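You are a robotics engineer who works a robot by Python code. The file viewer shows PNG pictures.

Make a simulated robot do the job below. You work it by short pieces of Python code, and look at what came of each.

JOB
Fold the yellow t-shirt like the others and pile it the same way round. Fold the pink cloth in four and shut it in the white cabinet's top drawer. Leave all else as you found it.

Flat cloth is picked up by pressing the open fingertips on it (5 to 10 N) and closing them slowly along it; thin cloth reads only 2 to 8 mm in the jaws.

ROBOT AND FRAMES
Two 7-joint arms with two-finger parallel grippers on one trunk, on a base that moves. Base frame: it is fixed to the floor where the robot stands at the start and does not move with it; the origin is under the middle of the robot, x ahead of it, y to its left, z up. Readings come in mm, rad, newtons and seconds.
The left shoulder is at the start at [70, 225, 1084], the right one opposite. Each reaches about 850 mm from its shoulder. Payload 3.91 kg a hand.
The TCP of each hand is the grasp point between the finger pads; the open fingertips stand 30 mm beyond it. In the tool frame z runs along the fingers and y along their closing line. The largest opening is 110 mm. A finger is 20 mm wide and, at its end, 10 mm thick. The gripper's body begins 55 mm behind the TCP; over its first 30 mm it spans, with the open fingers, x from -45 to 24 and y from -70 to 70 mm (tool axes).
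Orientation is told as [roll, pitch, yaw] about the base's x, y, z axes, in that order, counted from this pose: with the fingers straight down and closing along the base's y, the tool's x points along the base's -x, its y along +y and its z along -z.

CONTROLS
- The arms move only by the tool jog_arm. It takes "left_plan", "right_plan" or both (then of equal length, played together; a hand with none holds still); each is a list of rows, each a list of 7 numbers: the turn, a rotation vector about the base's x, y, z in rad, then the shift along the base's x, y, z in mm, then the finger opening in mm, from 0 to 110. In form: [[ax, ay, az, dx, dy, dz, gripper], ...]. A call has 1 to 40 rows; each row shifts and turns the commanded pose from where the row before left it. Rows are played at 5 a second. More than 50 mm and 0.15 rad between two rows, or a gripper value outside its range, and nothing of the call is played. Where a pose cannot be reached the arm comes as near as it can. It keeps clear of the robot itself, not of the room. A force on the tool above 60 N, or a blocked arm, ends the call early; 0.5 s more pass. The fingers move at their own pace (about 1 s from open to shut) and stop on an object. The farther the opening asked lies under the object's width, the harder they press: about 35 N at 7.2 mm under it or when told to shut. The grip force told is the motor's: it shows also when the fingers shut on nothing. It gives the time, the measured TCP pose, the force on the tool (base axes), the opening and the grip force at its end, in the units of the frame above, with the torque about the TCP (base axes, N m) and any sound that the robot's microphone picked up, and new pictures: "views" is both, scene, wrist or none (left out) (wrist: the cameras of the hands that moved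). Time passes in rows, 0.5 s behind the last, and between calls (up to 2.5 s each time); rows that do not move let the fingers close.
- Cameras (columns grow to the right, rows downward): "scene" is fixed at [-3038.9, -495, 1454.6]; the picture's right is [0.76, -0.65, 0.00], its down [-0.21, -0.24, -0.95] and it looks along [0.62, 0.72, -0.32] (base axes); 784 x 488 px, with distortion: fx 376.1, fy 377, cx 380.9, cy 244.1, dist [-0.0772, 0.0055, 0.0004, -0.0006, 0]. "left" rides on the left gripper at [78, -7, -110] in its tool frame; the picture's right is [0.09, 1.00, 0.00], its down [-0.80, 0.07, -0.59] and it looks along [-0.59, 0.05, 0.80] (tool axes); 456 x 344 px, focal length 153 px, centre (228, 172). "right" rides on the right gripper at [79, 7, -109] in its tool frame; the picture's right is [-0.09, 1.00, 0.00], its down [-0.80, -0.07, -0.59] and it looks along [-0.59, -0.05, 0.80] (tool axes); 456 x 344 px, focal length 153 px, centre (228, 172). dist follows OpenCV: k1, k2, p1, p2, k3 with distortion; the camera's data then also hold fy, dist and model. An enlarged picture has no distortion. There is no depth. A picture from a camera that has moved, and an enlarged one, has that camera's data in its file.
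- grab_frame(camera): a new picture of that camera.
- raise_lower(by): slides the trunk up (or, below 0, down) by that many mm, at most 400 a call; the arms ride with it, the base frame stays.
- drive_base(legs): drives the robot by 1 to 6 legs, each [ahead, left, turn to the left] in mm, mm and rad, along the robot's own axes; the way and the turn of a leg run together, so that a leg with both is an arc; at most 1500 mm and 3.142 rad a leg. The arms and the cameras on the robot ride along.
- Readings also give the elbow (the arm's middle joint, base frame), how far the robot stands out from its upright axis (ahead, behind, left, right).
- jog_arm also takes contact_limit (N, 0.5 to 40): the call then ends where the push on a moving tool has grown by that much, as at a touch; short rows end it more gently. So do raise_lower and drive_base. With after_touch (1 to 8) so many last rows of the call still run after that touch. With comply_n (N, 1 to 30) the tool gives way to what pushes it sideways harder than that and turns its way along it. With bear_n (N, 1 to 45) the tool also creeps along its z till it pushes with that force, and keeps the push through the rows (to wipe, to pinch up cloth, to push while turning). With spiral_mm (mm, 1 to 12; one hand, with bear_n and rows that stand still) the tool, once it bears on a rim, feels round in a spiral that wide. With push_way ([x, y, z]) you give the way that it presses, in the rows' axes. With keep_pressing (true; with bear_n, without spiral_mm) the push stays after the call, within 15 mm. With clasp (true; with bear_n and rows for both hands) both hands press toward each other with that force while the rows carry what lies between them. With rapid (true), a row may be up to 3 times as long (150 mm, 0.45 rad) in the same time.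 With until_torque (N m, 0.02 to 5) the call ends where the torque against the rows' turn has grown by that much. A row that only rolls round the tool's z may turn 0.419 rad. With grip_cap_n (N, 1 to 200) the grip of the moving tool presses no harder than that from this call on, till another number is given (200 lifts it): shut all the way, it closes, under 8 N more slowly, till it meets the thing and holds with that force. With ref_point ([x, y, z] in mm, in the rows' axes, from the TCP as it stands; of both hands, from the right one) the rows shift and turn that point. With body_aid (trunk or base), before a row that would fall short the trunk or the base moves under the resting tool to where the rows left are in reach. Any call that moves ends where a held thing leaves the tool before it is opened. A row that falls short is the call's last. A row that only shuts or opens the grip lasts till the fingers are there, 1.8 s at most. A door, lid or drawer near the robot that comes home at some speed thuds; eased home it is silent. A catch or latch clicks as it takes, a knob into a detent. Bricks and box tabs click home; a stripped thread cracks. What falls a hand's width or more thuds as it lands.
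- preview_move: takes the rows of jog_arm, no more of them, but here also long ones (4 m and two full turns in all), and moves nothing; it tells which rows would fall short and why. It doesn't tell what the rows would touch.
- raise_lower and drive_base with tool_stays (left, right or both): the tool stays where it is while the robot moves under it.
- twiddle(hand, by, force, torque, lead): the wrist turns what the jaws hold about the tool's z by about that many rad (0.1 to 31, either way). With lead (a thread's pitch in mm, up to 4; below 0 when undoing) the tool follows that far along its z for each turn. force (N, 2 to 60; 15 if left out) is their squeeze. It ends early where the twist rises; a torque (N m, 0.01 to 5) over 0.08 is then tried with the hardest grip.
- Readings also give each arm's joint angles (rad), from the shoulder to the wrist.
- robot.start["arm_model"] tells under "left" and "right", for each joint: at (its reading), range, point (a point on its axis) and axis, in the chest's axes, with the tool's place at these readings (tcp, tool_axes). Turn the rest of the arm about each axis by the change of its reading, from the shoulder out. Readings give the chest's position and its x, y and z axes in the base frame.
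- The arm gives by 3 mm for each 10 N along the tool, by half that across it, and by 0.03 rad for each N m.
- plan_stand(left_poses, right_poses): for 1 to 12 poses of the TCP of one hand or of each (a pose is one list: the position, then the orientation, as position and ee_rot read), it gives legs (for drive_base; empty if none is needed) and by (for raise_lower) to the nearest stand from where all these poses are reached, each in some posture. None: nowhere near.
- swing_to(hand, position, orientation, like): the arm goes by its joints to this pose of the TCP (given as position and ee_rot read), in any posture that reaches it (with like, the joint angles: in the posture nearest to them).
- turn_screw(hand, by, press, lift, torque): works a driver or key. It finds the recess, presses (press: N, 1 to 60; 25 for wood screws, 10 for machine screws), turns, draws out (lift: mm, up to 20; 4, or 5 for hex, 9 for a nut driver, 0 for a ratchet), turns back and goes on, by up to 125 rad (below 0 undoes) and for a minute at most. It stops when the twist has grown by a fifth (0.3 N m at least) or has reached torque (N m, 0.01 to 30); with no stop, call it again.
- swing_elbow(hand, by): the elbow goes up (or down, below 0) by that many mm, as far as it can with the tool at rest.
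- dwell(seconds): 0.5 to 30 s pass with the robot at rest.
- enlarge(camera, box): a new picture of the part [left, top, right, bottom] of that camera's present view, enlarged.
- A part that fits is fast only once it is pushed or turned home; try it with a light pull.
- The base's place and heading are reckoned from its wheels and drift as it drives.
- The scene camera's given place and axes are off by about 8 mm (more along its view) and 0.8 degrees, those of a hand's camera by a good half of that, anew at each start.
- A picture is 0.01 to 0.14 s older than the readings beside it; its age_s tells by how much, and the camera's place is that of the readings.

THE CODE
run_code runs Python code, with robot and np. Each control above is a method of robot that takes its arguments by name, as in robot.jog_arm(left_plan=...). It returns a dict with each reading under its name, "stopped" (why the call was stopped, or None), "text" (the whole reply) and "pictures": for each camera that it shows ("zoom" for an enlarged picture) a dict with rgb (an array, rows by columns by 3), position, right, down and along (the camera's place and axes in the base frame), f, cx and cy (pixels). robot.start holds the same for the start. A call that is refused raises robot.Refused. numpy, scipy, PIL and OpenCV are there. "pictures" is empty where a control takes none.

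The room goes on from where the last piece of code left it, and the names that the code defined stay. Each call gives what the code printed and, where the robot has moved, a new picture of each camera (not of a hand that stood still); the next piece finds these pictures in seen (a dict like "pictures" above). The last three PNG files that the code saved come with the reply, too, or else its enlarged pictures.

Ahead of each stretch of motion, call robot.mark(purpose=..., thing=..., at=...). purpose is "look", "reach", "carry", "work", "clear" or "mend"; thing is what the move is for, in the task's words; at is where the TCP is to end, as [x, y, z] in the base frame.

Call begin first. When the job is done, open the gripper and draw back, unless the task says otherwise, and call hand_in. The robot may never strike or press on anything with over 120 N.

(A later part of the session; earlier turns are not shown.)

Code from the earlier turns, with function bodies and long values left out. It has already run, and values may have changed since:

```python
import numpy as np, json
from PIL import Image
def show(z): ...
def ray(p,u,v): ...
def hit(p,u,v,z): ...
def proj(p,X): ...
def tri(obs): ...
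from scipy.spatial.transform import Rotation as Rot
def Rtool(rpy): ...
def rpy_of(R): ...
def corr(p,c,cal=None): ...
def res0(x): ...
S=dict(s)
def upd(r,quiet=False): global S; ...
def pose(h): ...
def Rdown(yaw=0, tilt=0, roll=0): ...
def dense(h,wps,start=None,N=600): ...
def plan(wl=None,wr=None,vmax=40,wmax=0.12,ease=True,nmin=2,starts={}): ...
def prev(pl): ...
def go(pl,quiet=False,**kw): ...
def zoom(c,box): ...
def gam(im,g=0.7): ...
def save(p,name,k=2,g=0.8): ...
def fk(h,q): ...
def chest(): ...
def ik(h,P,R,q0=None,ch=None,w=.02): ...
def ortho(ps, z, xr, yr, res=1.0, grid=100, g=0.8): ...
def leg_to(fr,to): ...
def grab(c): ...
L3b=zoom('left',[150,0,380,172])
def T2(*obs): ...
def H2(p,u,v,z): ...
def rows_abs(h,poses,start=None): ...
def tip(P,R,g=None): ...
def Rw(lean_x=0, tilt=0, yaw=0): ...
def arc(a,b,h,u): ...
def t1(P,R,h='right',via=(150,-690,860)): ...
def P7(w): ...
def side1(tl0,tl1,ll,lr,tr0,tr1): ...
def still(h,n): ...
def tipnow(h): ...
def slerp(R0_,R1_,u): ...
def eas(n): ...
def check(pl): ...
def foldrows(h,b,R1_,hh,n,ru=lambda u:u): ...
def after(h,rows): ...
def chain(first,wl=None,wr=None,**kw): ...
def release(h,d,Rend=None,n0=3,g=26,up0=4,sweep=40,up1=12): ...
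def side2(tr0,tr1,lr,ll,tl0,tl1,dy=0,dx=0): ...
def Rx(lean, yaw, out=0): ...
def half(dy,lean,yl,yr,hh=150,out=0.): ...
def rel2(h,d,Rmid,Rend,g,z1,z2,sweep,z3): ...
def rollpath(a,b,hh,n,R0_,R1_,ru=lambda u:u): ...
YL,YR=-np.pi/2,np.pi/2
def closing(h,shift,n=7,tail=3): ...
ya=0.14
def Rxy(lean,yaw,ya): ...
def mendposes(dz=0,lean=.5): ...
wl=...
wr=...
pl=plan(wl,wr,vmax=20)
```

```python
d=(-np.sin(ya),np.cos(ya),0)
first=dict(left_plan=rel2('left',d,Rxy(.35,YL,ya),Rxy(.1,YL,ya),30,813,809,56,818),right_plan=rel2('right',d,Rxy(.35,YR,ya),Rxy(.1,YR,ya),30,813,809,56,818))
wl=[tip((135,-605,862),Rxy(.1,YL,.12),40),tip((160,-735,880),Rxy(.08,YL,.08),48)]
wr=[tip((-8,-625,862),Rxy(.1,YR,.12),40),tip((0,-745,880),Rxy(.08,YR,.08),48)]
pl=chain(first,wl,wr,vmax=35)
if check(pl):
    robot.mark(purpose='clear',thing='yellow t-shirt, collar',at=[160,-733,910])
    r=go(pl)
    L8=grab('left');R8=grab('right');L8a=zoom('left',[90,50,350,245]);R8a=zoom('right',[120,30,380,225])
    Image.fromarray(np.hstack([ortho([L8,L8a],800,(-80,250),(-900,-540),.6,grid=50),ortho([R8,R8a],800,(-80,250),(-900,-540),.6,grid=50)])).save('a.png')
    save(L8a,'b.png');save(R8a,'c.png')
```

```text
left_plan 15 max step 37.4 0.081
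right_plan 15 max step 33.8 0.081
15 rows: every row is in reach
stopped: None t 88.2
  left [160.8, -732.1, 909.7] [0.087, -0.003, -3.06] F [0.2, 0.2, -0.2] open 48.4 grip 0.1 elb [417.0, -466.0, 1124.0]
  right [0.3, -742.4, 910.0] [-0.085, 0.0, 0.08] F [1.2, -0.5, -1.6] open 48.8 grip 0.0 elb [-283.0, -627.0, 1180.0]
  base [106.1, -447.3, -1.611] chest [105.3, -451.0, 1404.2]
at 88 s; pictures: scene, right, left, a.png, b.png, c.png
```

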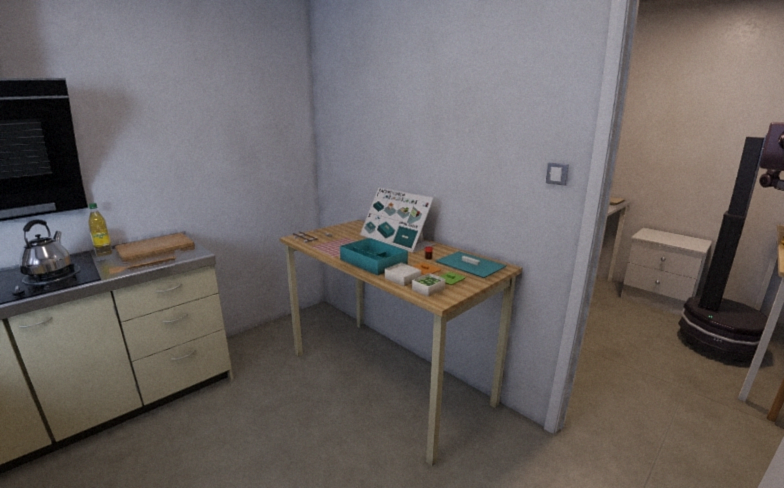

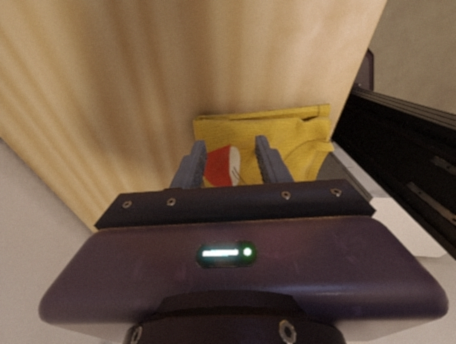

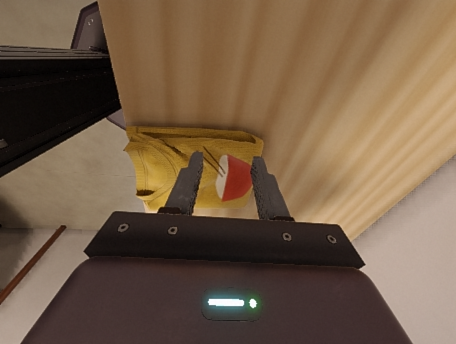

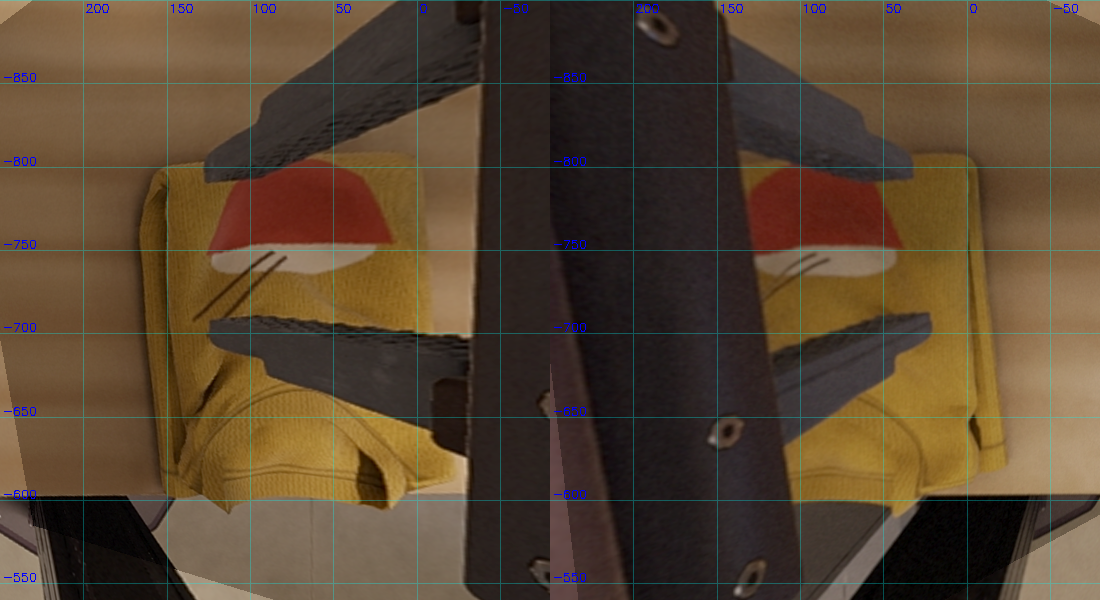

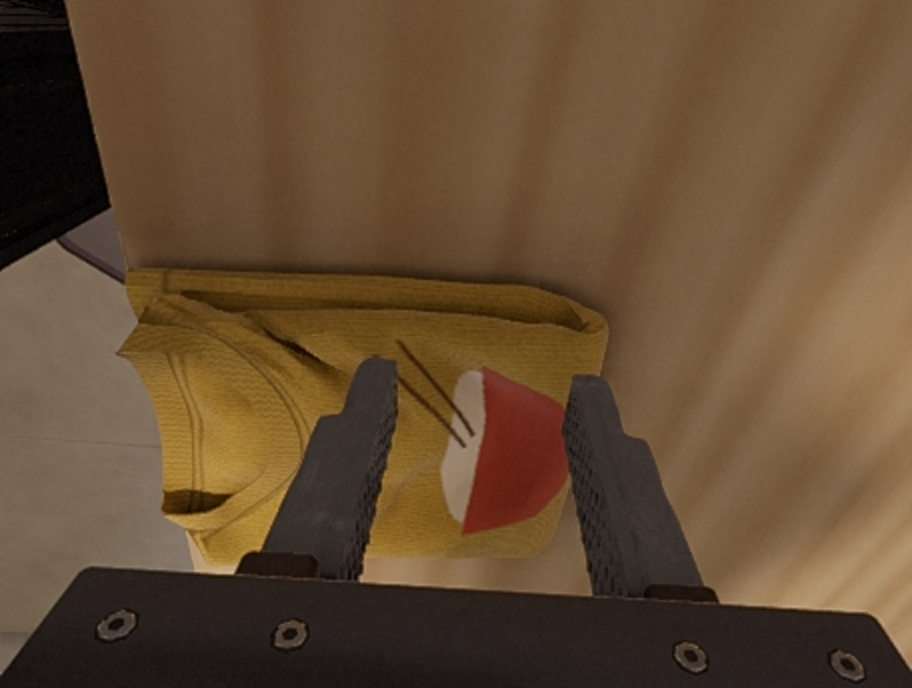

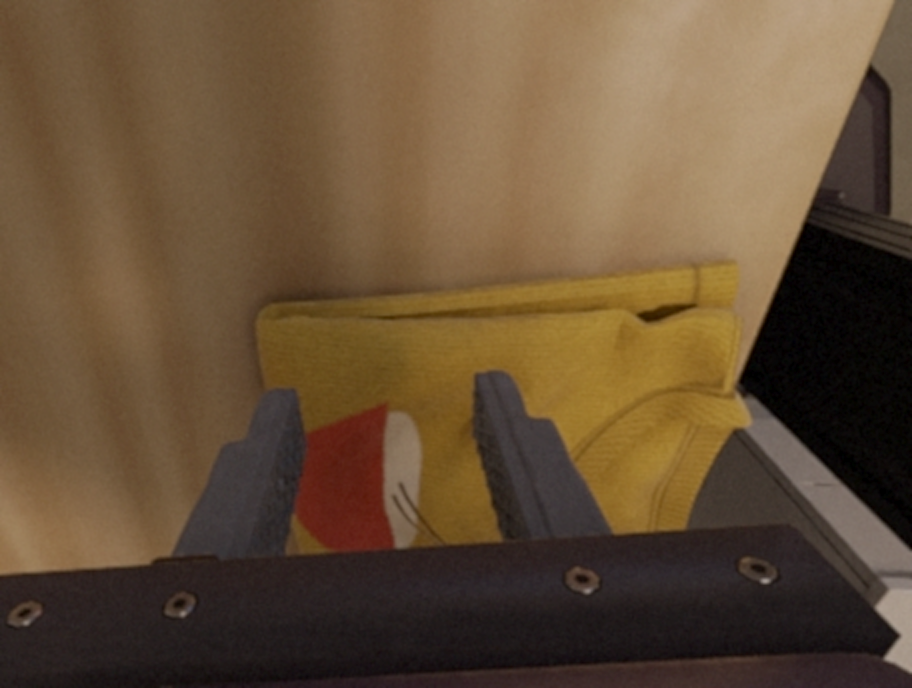

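```python
print('collar tips',T2((L8a,163,512),(R8a,748,425)),'bowl',T2((L8a,463,533),(R8a,387,403)))
print('fold corners',H2(L8a,607,325,796),H2(R8a,258,318,796))
pc=[H2(L3b,u,v,840) for u,v in((79,518),(345,645),(630,420),(262,78),(422,80),(626,299))];print('pile',np.array(pc))
PU=(pc[0]+pc[1])/2-(pc[4]+pc[5])/2;print('pile len',np.linalg.norm(PU),'axis',np.arctan2(PU[1],PU[0]),np.arctan2(*((pc[0]+pc[1]-pc[2]-pc[3])[[1,0]])))
def emu(poses,B,dz=0):
    b=S['robot x, y, heading'];Rz=Rot.from_euler('z',b[2]-B[2]).as_matrix()
    return [(Rz@(np.array(w[0])-[B[0],B[1],dz])+[b[0],b[1],0],Rz@w[1])+tuple(w[2:]) for w in poses]
def elbmax(w,B,zs):
    c,s_=np.cos(B[2]),np.sin(B[2]);sh=np.array([B[0]+70*c-225*s_,B[1]+70*s_+225*c,zs]);W=w[0]-190*w[1][:,2]
    d=np.linalg.norm(W-sh);u=(W-sh)/d;a=(300**2-360**2+d*d)/(2*d);return sh[0]+a*u[0]+np.sqrt(max(0,300**2-a*a))*np.sqrt(1-u[0]**2)
yp=-0.235
def two(c,ya,lean,sep=65):
    e=np.array([np.cos(ya),np.sin(ya),0]);c=np.array(c,float)
    return tip(c+sep*e,Rxy(lean,YL,ya)),tip(c-sep*e,Rxy(lean,YR,ya))
def carry_test(B,l1=.2,l2=.2,dz=0):
    pre=[two((80,-783,800),.03,0),two((80,-765,784),.03,0),two((80,-700,900),.03,.1),two((80,-720,1025),.03,l1)]
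    post=[two((516,-785,1025),yp,l1),two((500,-860,965),yp,(l1+l2)/2),two((480,-960,858),yp,l2),two((470,-1005,862),yp,l2)]
    Lp=[p[0] for p in pre]+emu([p[0] for p in post],B,dz);Rp=[p[1] for p in pre]+emu([p[1] for p in post],B,dz)
    print(B,l1,l2,dz,'elbow max',[round(elbmax(p[0],B,1403+dz)) for p in post]);prev(dict(left_plan=rows_abs('left',Lp),right_plan=rows_abs('right',Rp)))
for B in ((150,-470,-1.1),(190,-470,-1.2),(200,-440,-1.15)):
    carry_test(B,.1,.2)
```

```text
collar tips (array([  35. , -602.2,  815.5]), [0.9, 0.9]) bowl (array([  31. , -750.9,  814.2]), [0.7, 0.7])
fold corners [ 152.2 -800.2  796. ] [   1.5 -807.4  796. ]
pile [[  390.7  -974.1   840. ]
 [  550.2 -1018.7   840. ]
 [  598.8  -837.6   840. ]
 [  431.6  -793.1   840. ]
 [  472.5  -778.4   840. ]
 [  564.   -802.5   840. ]]
pile len 211.40234167074104 axis -1.798865552998412 -1.8129306686059388
(150, -470, -1.1) 0.1 0.2 0 elbow max [680, 658, 561, 487]
8 rows: left hand would fall short: row 4 (row 4: the arm would meet the robot's body; short by 11.0 mm and 0.0 rad; another posture of the arm reaches the last pose; with body_aid the robot looks for a place from which the rows are in reach)
right hand would fall short: row 8 (row 8: the arm would meet the robot's body; short by 12.0 mm and 0.0 rad; another posture of the arm reaches the last pose; with body_aid the robot looks for a place from which the rows are in reach)
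(190, -470, -1.2) 0.1 0.2 0 elbow max [724, 703, 621, 578]
8 rows: left hand would fall short: row 4 (row 4: the arm would meet the robot's body; short by 11.0 mm and 0.0 rad; another posture of the arm reaches the last pose; with body_aid the robot looks for a place from which the rows are in reach)
(200, -440, -1.15) 0.1 0.2 0 elbow max [726, 696, 588, 484]
8 rows: left hand would fall short: row 4 (row 4: the arm would meet the robot's body; short by 11.0 mm and 0.0 rad; another posture of the arm reaches the last pose; with body_aid the robot looks for a place from which the rows are in reach)
at 88 s; pictures: scene
```

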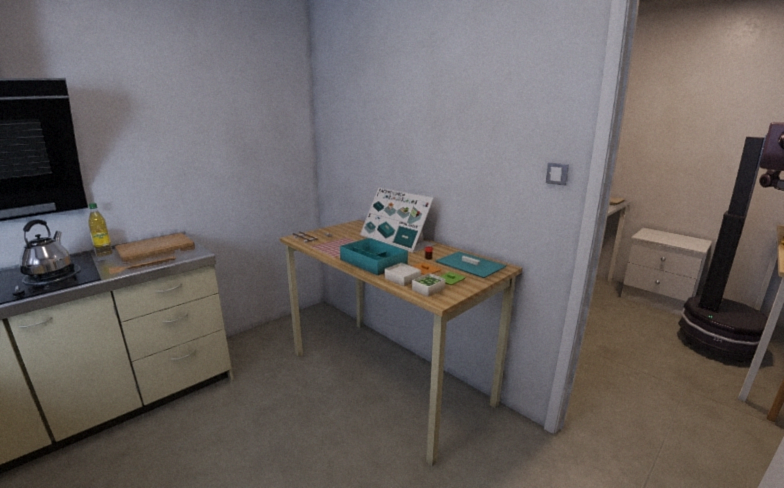

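```python
wl=[tip((146,-775,835),Rxy(-.03,YL,.05),50),tip((141,-780,800),Rxy(-.08,YL,.04),50)]
wr=[tip((11,-781,835),Rxy(-.03,YR,.05),50),tip((14,-785,800),Rxy(-.08,YR,.04),50)]
pl=plan(wl,wr,vmax=25)
if check(pl):
    robot.mark(purpose='reach',thing='folded yellow t-shirt, fold end',at=[141,-768,817])
    r=go(pl)
    a=zoom('left',[128,70,328,220]);b_=zoom('right',[128,60,328,210]);save(np.vstack([a['rgb'],b_['rgb']]),'c.png',1.5 if 0 else 1)
    r=go(dict(left_plan=still('left',8),right_plan=still('right',8)),bear_n=8)
    if min(S['left_contact_force'][2],S['right_contact_force'][2])>4:
        r=go(dict(left_plan=closing('left',(0,15,0),9),right_plan=closing('right',(0,15,0),9)),bear_n=8)
    L6=zoom('left',[128,70,328,220]);R6=zoom('right',[128,60,328,210]);save(L6,'a.png');save(R6,'b.png')
    print(tipnow('left'),tipnow('right'))
```

```text
left_plan 5 max step 28.7 0.055
right_plan 5 max step 27.7 0.054
5 rows: every row is in reach
stopped: None t 89.7
  left [140.5, -782.5, 830.2] [-0.079, 0.004, -3.1] F [0.5, -0.2, 0.4] open 48.4 grip 0.1 elb [340.0, -511.0, 1105.0]
  right [14.1, -787.6, 828.7] [0.08, 0.0, 0.044] F [1.1, -0.1, -0.2] open 48.8 grip 0.0 elb [-232.0, -668.0, 1175.0]
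  base [106.1, -447.3, -1.611] chest [105.2, -452.1, 1404.7]
stopped: None t 91.6
  left [140.2, -781.8, 815.3] [-0.082, 0.003, -3.1] F [0.7, 0.2, 7.0] open 48.4 grip 0.8 elb [341.0, -517.0, 1105.0]
  right [14.2, -786.4, 816.3] [0.08, -0.002, 0.044] F [0.2, -0.8, 6.7] open 48.4 grip 0.1 elb [-229.0, -667.0, 1172.0]
  base [106.1, -447.3, -1.611] chest [105.2, -451.0, 1404.9]
stopped: None t 94.1
  left [139.3, -768.3, 817.1] [-0.077, 0.0, -3.101] F [-0.9, -1.4, 7.5] open 7.8 grip 28.9 elb [347.0, -507.0, 1106.0]
  right [14.8, -773.0, 819.1] [0.075, -0.011, 0.037] F [1.6, -1.7, 8.3] open 10.5 grip 31.9 elb [-237.0, -659.0, 1171.0]
  base [106.1, -447.4, -1.611] chest [105.0, -451.3, 1404.7]
[ 139.2 -766.   787.2] [  15.  -770.7  789.2]
at 94 s; pictures: scene, right, left, c.png, a.png, b.png
```

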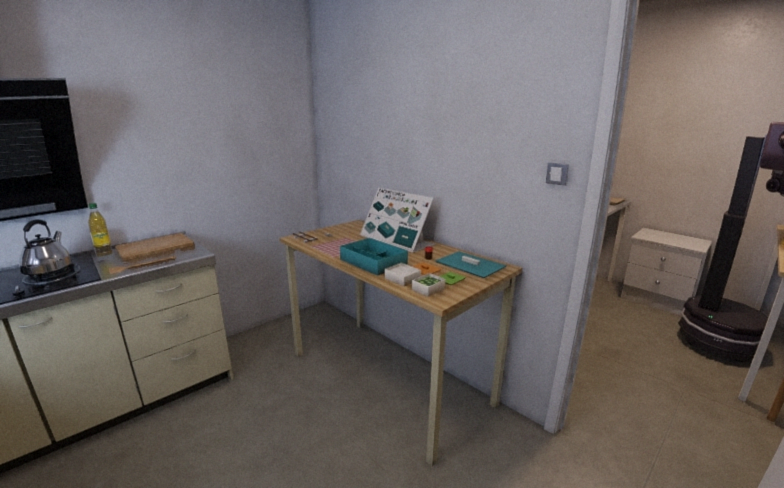

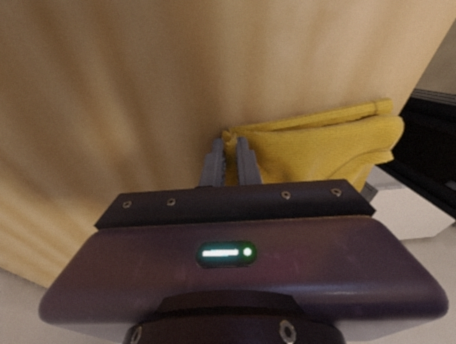

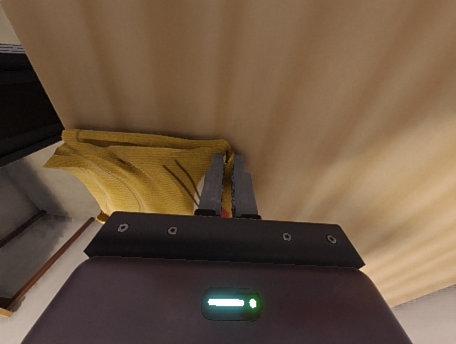

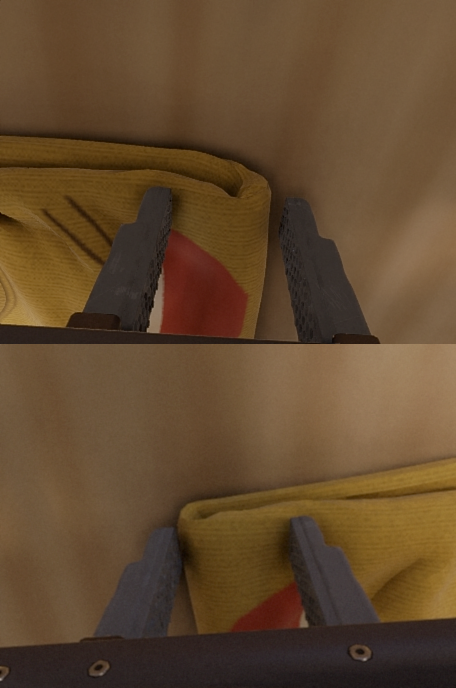

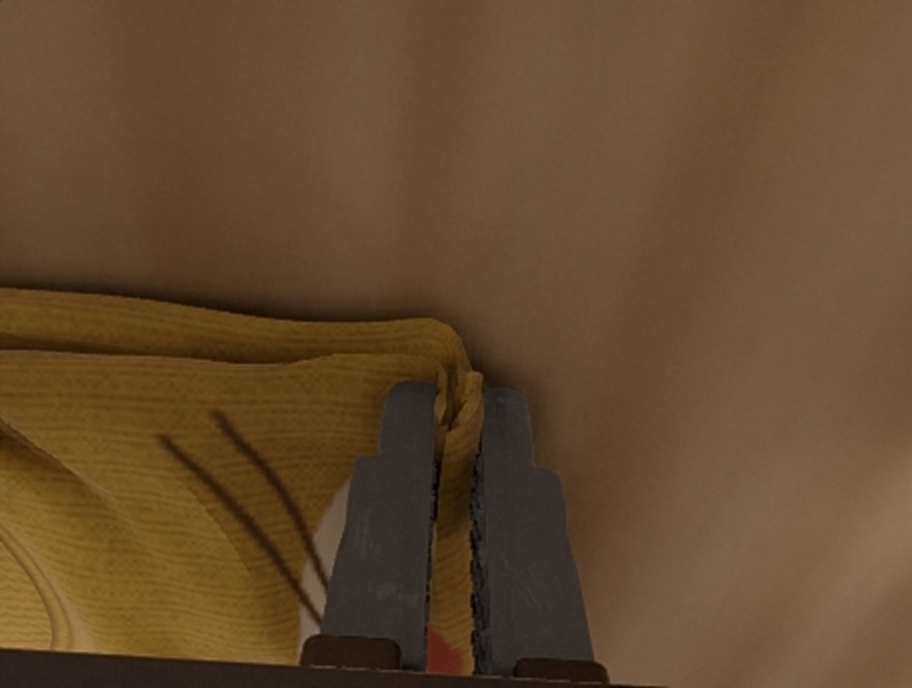

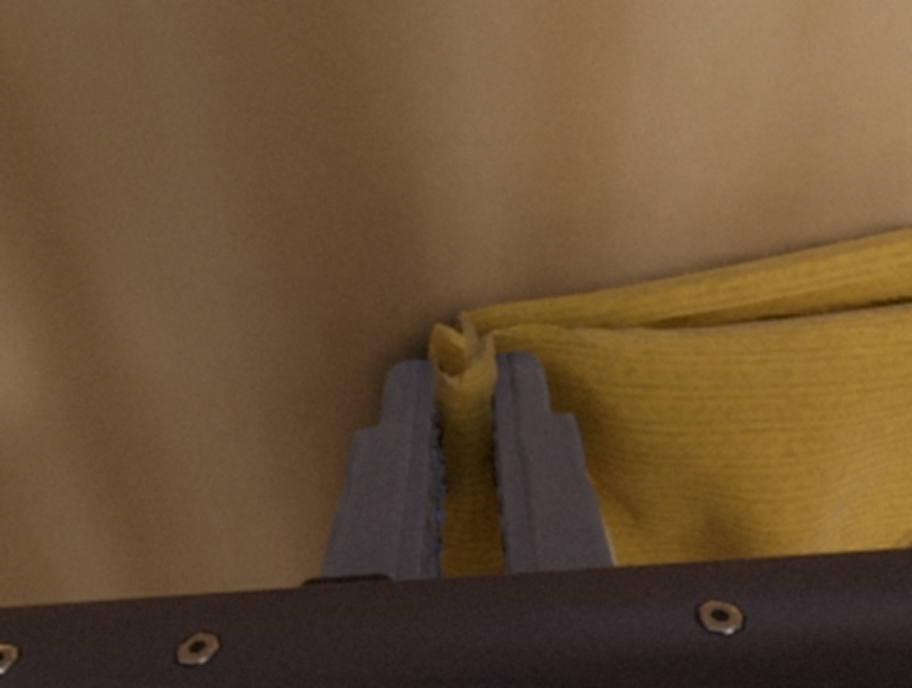

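```python
c0=(tipnow('left')+tipnow('right'))/2;SEP=np.linalg.norm((tipnow('left')-tipnow('right'))[:2])/2;print(c0,SEP)
ws=[two((c0[0],-768,860),.04,0,SEP),two((c0[0]+8,-780,960),.03,.1,SEP),two((c0[0]+25,-795,1028),0,.15,SEP)]
pl=plan([w[0] for w in ws],[w[1] for w in ws],vmax=25)
if check(pl):
    robot.mark(purpose='carry',thing='folded yellow t-shirt',at=[165,-790,1058])
    r=go(pl)
    L7=grab('left');R7=grab('right');L7a=zoom('left',[128,70,328,220]);R7a=zoom('right',[128,60,328,210]);save(L7a,'a.png');save(R7a,'b.png')
    save(zoom('scene',[760,170,784,260]),'c.png',1)
```

```text
[  77.1 -768.4  788.2] 62.12569262009026
left_plan 11 max step 26.7 0.028
right_plan 11 max step 26.7 0.028
11 rows: every row is in reach
stopped: None t 99.6
  left [165.8, -788.3, 1053.8] [0.147, 0.005, -3.14] F [-0.9, 0.1, -0.8] open 7.4 grip 27.8 elb [336.0, -476.0, 1108.0]
  right [38.9, -788.6, 1054.7] [-0.143, 0.009, 0.002] F [2.2, -1.1, -2.1] open 10.1 grip 30.7 elb [-239.0, -782.0, 1357.0]
  base [106.1, -447.3, -1.611] chest [105.3, -452.3, 1403.4]
at 101 s; pictures: scene, right, left, a.png, b.png, c.png
```

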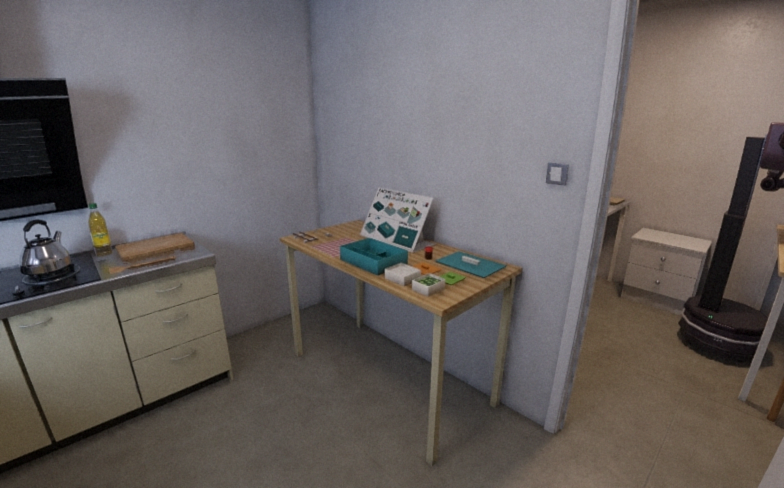

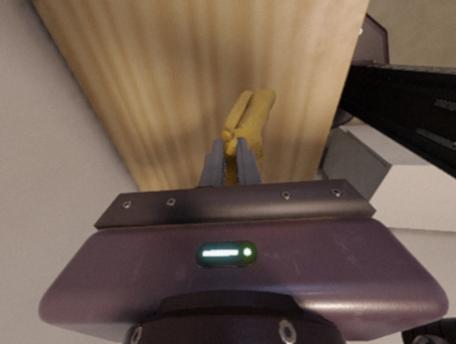

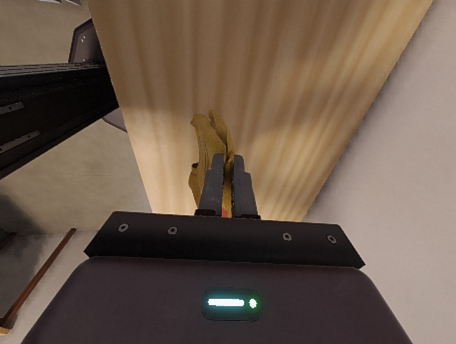

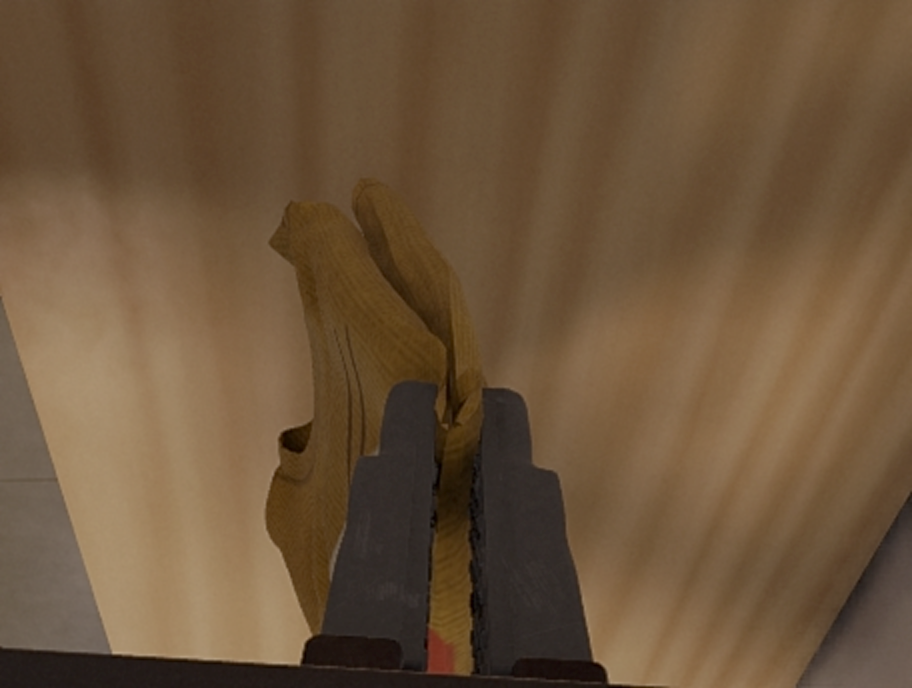

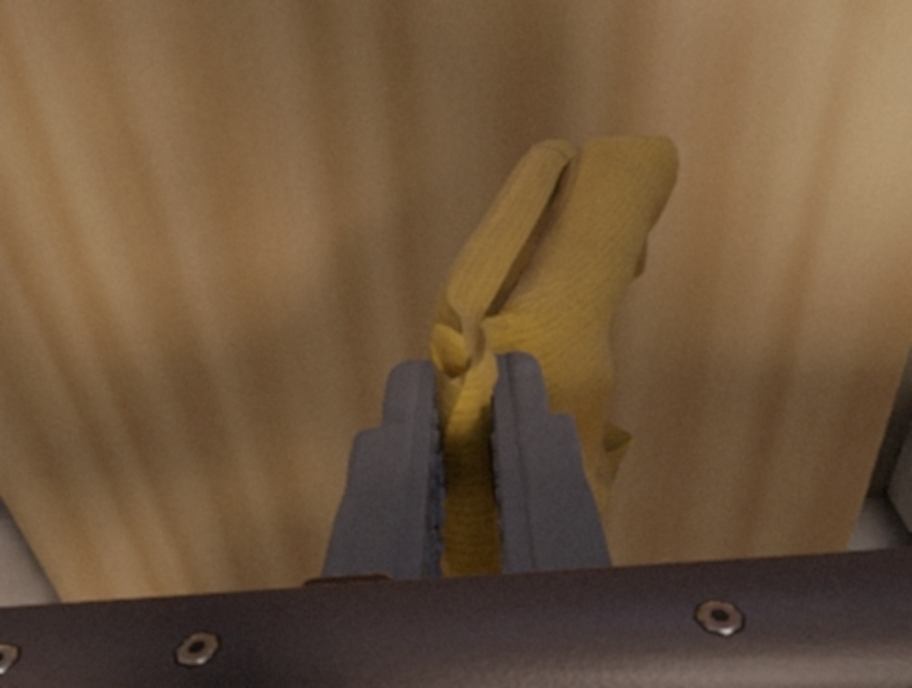

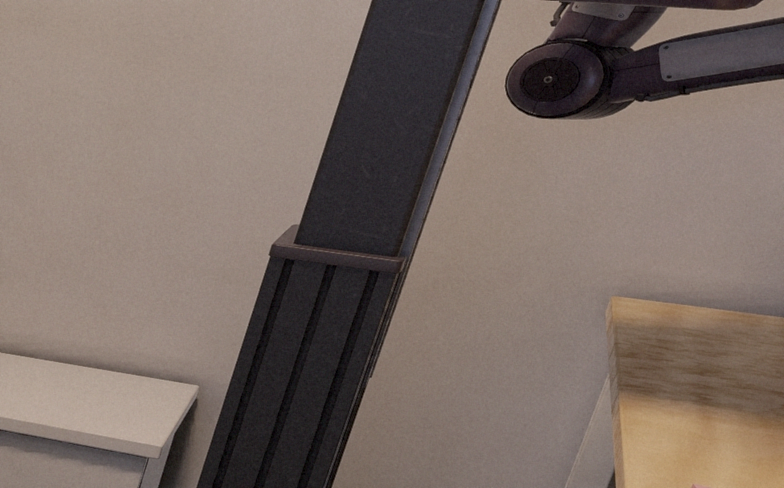

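```python
def post_poses(l1=.12,l2=.2,o=(0,0,0)):
    o=np.array(o,float)
    return [two(o+(512,-810,1025),yp,l1,SEP),two(o+(498,-880,965),yp,(l1+l2)/2,SEP),two(o+(480,-958,860),yp,l2,SEP),two(o+(470,-1003,866),yp,l2,SEP)]
B=(172,-480,-1.14)
post=post_poses()
print([round(elbmax(p[0],B,1403)) for p in post])
p_=prev(dict(left_plan=rows_abs('left',emu([p[0] for p in post],B)),right_plan=rows_abs('right',emu([p[1] for p in post],B))))
if 'every row' in p_['text']:
    robot.mark(purpose='carry',thing='folded yellow t-shirt to the pile',at=[540,-968,890])
    r=upd(robot.drive_base(legs=[leg_to(S['robot x, y, heading'],B)]))
    L11=grab('left');R11=grab('right');save(L11,'a.png');save(R11,'b.png')
```

```text
[702, 679, 604, 561]
4 rows: every row is in reach
stopped: None t 103.4
  left [373.7, -757.2, 1054.4] [0.148, 0.007, -2.676] F [0.5, -1.0, -0.7] open 7.0 grip 27.2 elb [388.0, -402.0, 1108.0]
  right [260.9, -814.6, 1054.7] [-0.145, 0.007, 0.464] F [1.5, 0.2, -2.9] open 9.8 grip 29.9 elb [11.0, -934.0, 1357.0]
  base [172.0, -479.5, -1.148] chest [168.7, -484.3, 1403.5]
at 104 s; pictures: scene, right, left, a.png, b.png
```

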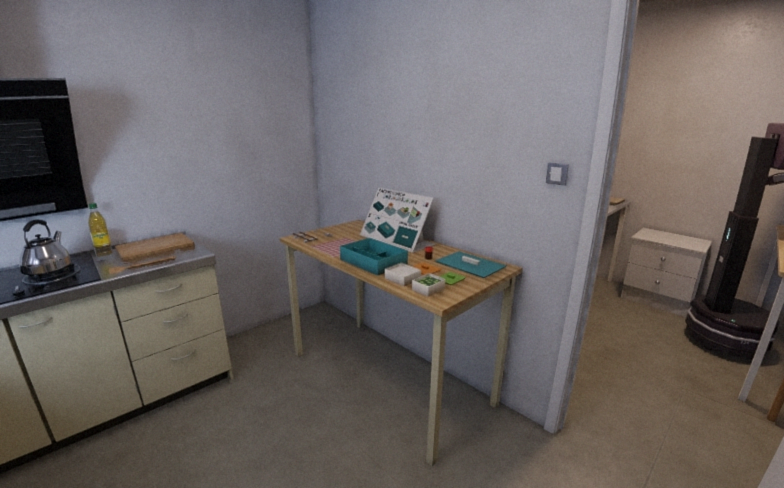

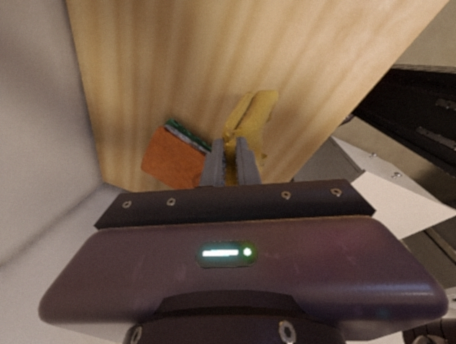

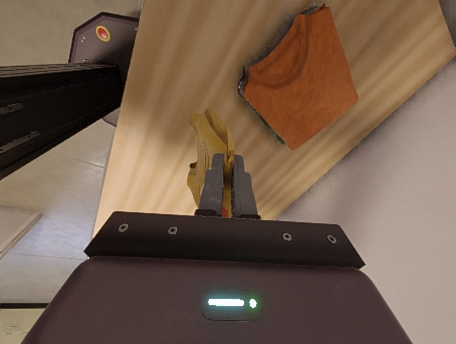

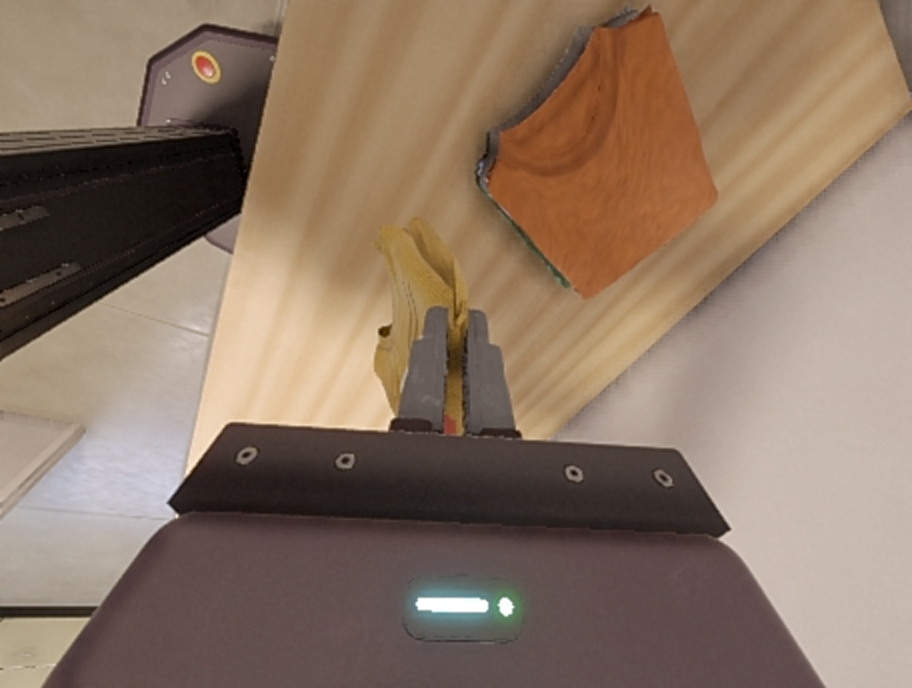

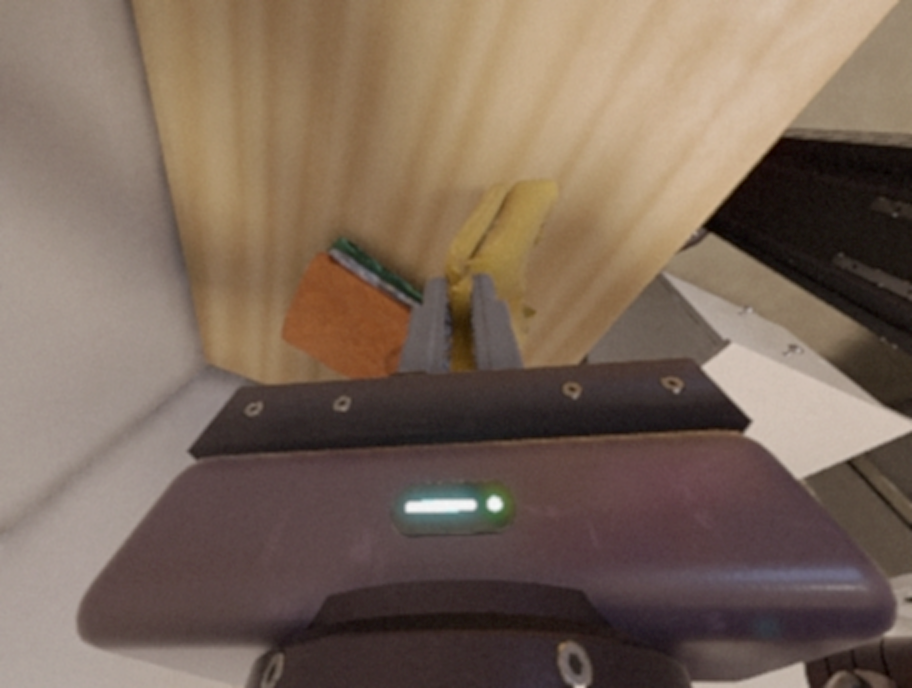

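```python
L11a=zoom('left',[190,0,390,160]);R11a=zoom('right',[130,70,290,200])
print('far R',T2((L11,583,298),(R11,322,253)),'far L',T2((L11,717,198),(R11,283,335)))
Image.fromarray(ortho([L11,L11a],840,(330,680),(-1080,-720),.5,grid=50)).save('a.png')
save(L11a,'b.png');save(R11a,'c.png')
print('wall',H2(R11,205,364,781),H2(R11,270,384,781))
```

```text
far R (array([ 392.5, -980.8,  829.8]), [1.1, 1.1]) far L (array([  559.1, -1029.9,   826.3]), [3.4, 3.4])
wall [  762.7 -1206.8   781. ] [  751.3 -1075.9   781. ]
at 105 s; pictures: a.png, b.png, c.png
```

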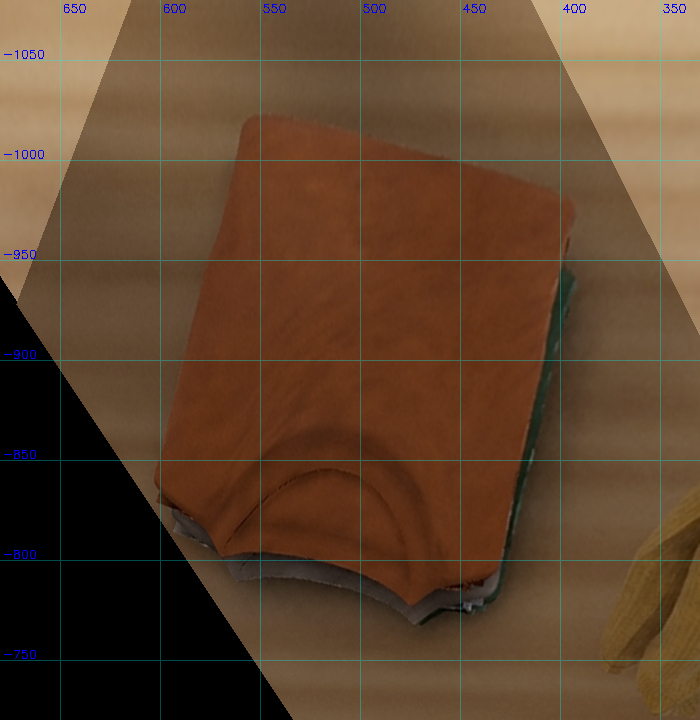

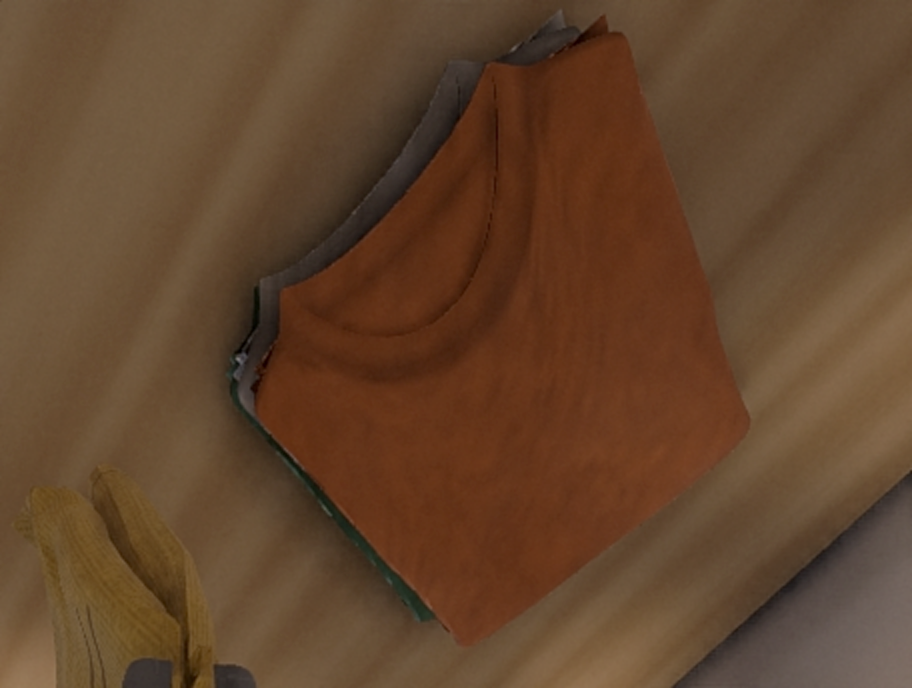

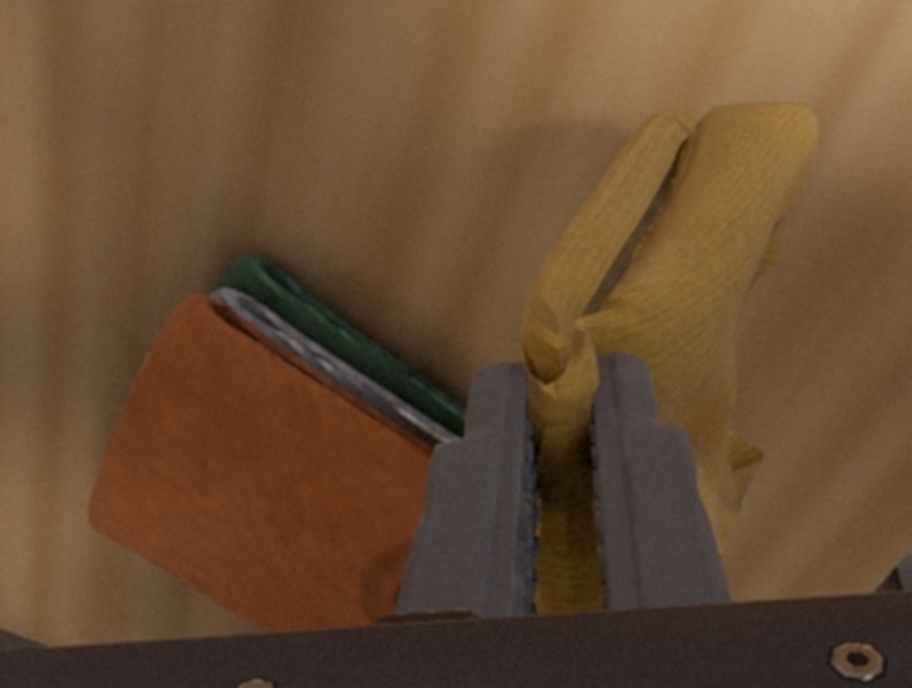

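```python
yp=-0.228;U=np.array([np.sin(yp),-np.cos(yp),0]);H0=np.array([521,-803,838.])
def onp(s_,h,lean): return two(H0+U*s_+[0,0,h],yp,lean,SEP)
ws=[two((420,-790,1026),.1,.13,SEP),onp(0,182,.12),onp(22,158,.12),onp(62,134,.12),onp(106,95,.12),onp(141,52,.12),onp(160,19,.12)]
pl=plan([w[0] for w in ws],[w[1] for w in ws],vmax=24,wmax=.08)
if check(pl):
    robot.mark(purpose='carry',thing='folded yellow t-shirt onto the pile',at=[546,-970,887])
    r=go(pl)
    L7=grab('left');R7=grab('right');L7a=zoom('left',[10,60,310,285]);R7a=zoom('right',[150,40,450,265]);save(L7a,'a.png');save(R7a,'b.png')
    print(tipnow('left'),tipnow('right'))
```

```text
left_plan 23 max step 26.9 0.083
right_plan 23 max step 26.9 0.082
23 rows: every row is in reach
stopped: None t 109.9
  left [548.8, -968.2, 886.7] [0.121, 0.0, 2.911] F [-0.7, 1.1, 1.5] open 7.0 grip 27.0 elb [451.0, -605.0, 1149.0]
  right [429.2, -940.5, 887.1] [-0.12, 0.002, -0.229] F [1.3, -0.9, 1.5] open 9.8 grip 29.2 elb [198.0, -828.0, 1293.0]
  base [172.3, -479.5, -1.147] chest [172.9, -485.0, 1403.5]
[ 548.  -971.7  856.9] [ 428.3 -944.   857.3]
at 110 s; pictures: scene, right, left, a.png, b.png
```

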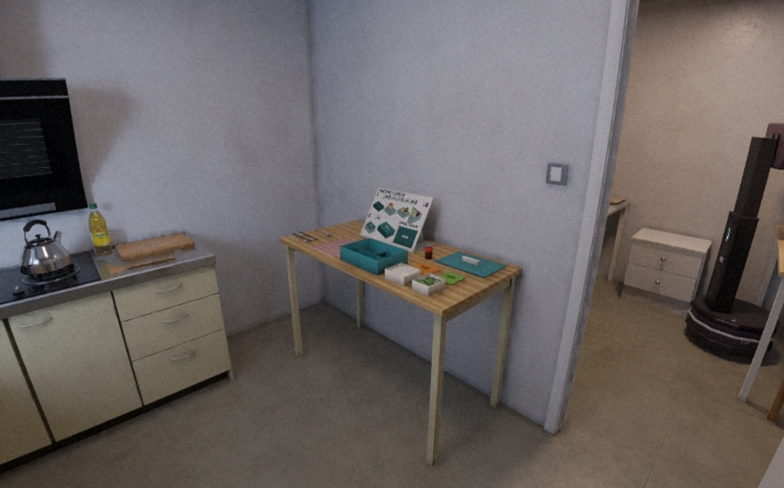

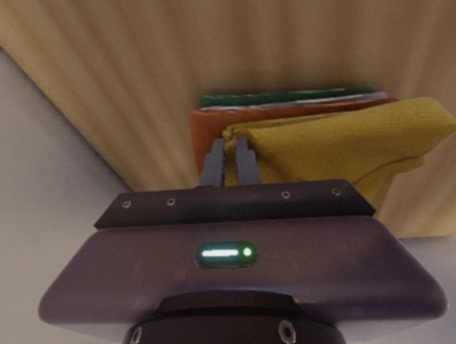

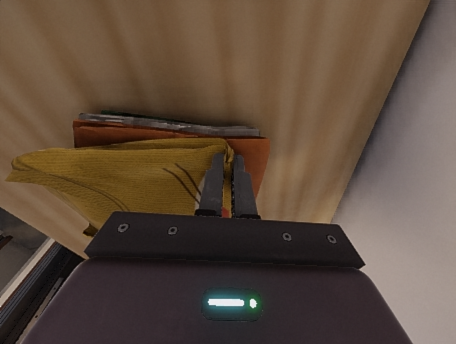

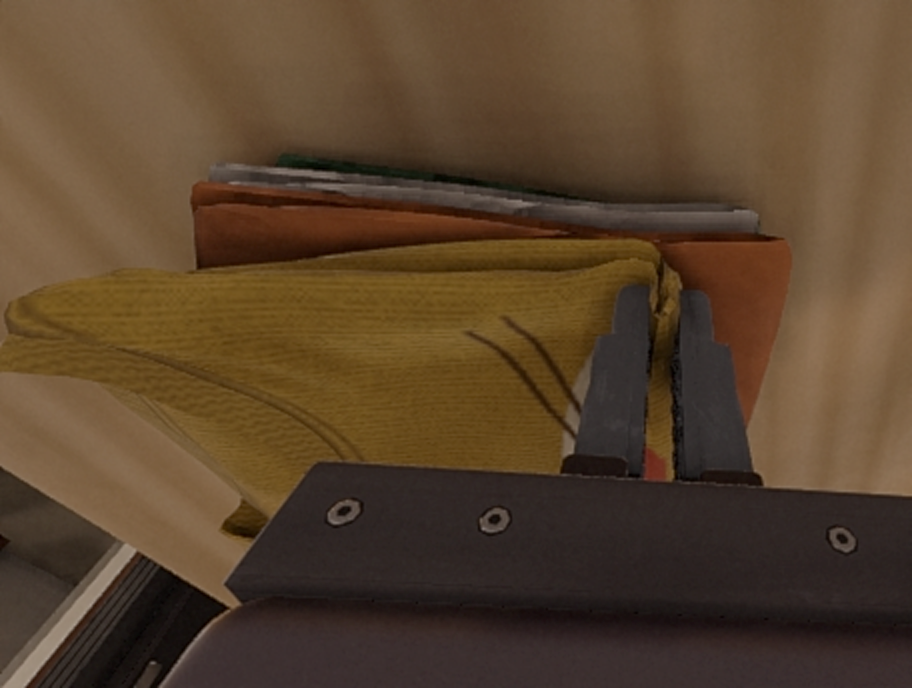

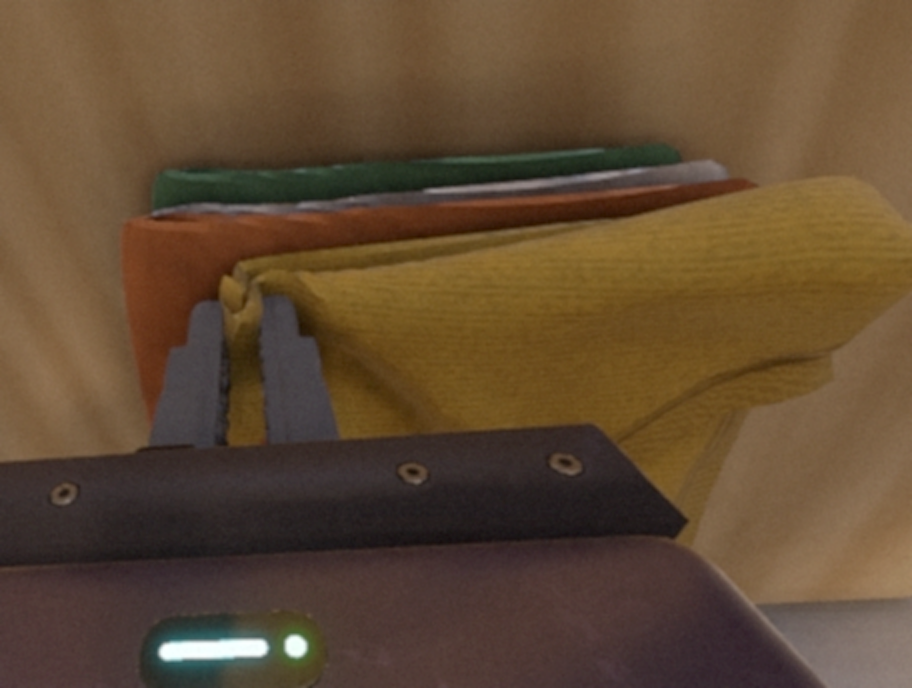

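```python
def sp(X): d=np.array(X)-H0;return 's=%.0f side=%.0f h=%.0f'%(d@U,d@np.array([np.cos(yp),np.sin(yp),0]),d[2])
X,e=T2((L7a,222,530),(R7a,832,378));print('right collar tip',X,e,sp(X))
for hh in (20,35,50):
    print(hh,'left tip',sp(hit(L7,6,180,838+hh)),'left shoulder',sp(hit(L7,12,160,838+hh)),'right shoulder',sp(hit(R7,455,125,838+hh)))
print('orange near L',sp(H2(L7a,195,200,836)),'far L',sp(H2(L7a,790,250,836)),'near R',sp(H2(R7a,755,183,836)),'far R',sp(H2(R7a,124,225,836)))
a=zoom('left',[0,125,130,225]);b_=zoom('right',[326,75,456,215]);save(a,'a.png');save(b_,'b.png')
```

```text
right collar tip [ 485.8 -777.9  863.1] [1.2, 1.2] s=-17 side=-40 h=25
20 left tip s=-46 side=43 h=20 left shoulder s=-28 side=65 h=20 right shoulder s=-24 side=-73 h=20
35 left tip s=-26 side=56 h=35 left shoulder s=-10 side=75 h=35 right shoulder s=-7 side=-80 h=35
50 left tip s=-5 side=68 h=50 left shoulder s=9 side=85 h=50 right shoulder s=10 side=-86 h=50
orange near L s=16 side=90 h=-2 far L s=208 side=80 h=-2 near R s=9 side=-90 h=-2 far R s=202 side=-88 h=-2
at 113 s; pictures: a.png, b.png
```

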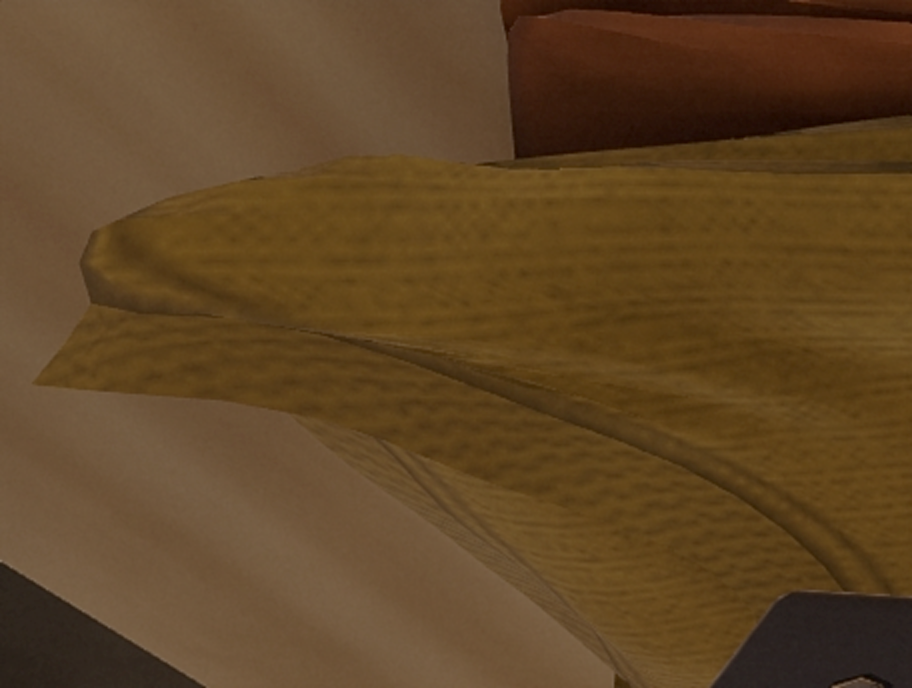

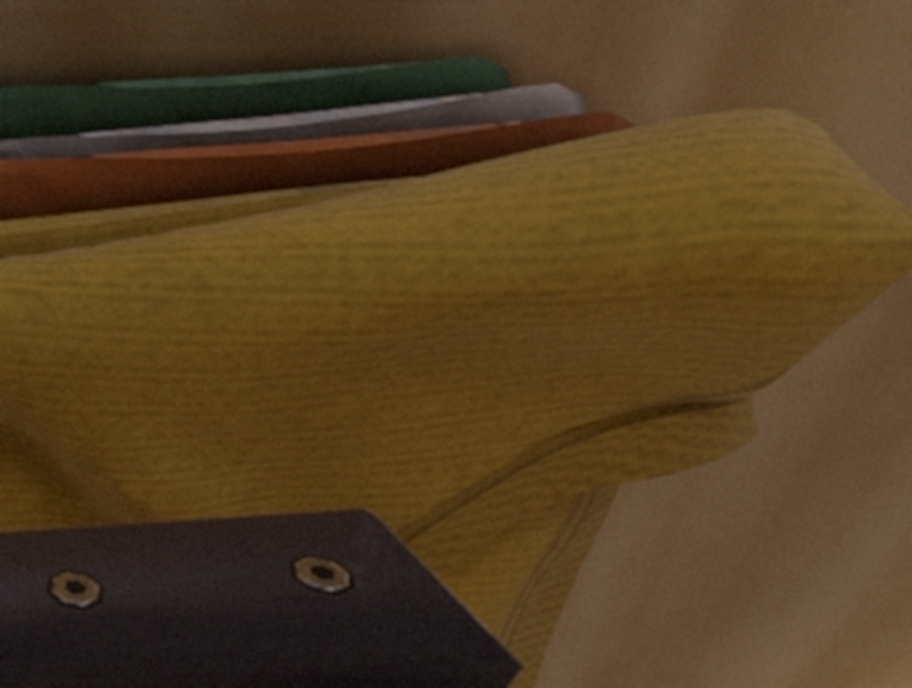

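```python
first=dict(left_plan=rel2('left',U,Rxy(.12,YL,yp),Rxy(.14,YL,yp),40,862,862,40,872),right_plan=rel2('right',U,Rxy(.12,YR,yp),Rxy(.14,YR,yp),40,862,862,40,872))
ws=[onp(190,75,.14),two(H0+U*90+[0,0,125],yp,.1,75)]
pl=chain(first,[w[0] for w in ws],[w[1] for w in ws],vmax=32)
if check(pl):
    robot.mark(purpose='clear',thing='yellow t-shirt on the pile',at=[574,-905,993])
    r=go(pl)
    L8=grab('left');R8=grab('right');L8a=zoom('left',[100,60,340,240]);R8a=zoom('right',[110,40,350,220])
    Image.fromarray(np.hstack([ortho([L8,L8a],862,(340,660),(-1060,-720),.6,grid=50),ortho([R8,R8a],862,(340,660),(-1060,-720),.6,grid=50)])).save('a.png')
    save(L8a,'b.png');save(R8a,'c.png')
```

```text
left_plan 14 max step 36.7 0.015
right_plan 14 max step 36.6 0.015
14 rows: every row is in reach
stopped: None t 119.3
  left [575.1, -905.7, 992.3] [0.099, -0.002, 2.916] F [0.2, 0.7, -0.2] open 40.2 grip 0.0 elb [427.0, -564.0, 1125.1]
  right [425.6, -871.2, 992.4] [-0.103, 0.002, -0.227] F [1.1, 0.6, -1.5] open 39.8 grip 0.0 elb [165.0, -880.0, 1358.0]
  base [172.3, -479.6, -1.147] chest [173.2, -485.7, 1403.0]
at 119 s; pictures: scene, right, left, a.png, b.png, c.png
```

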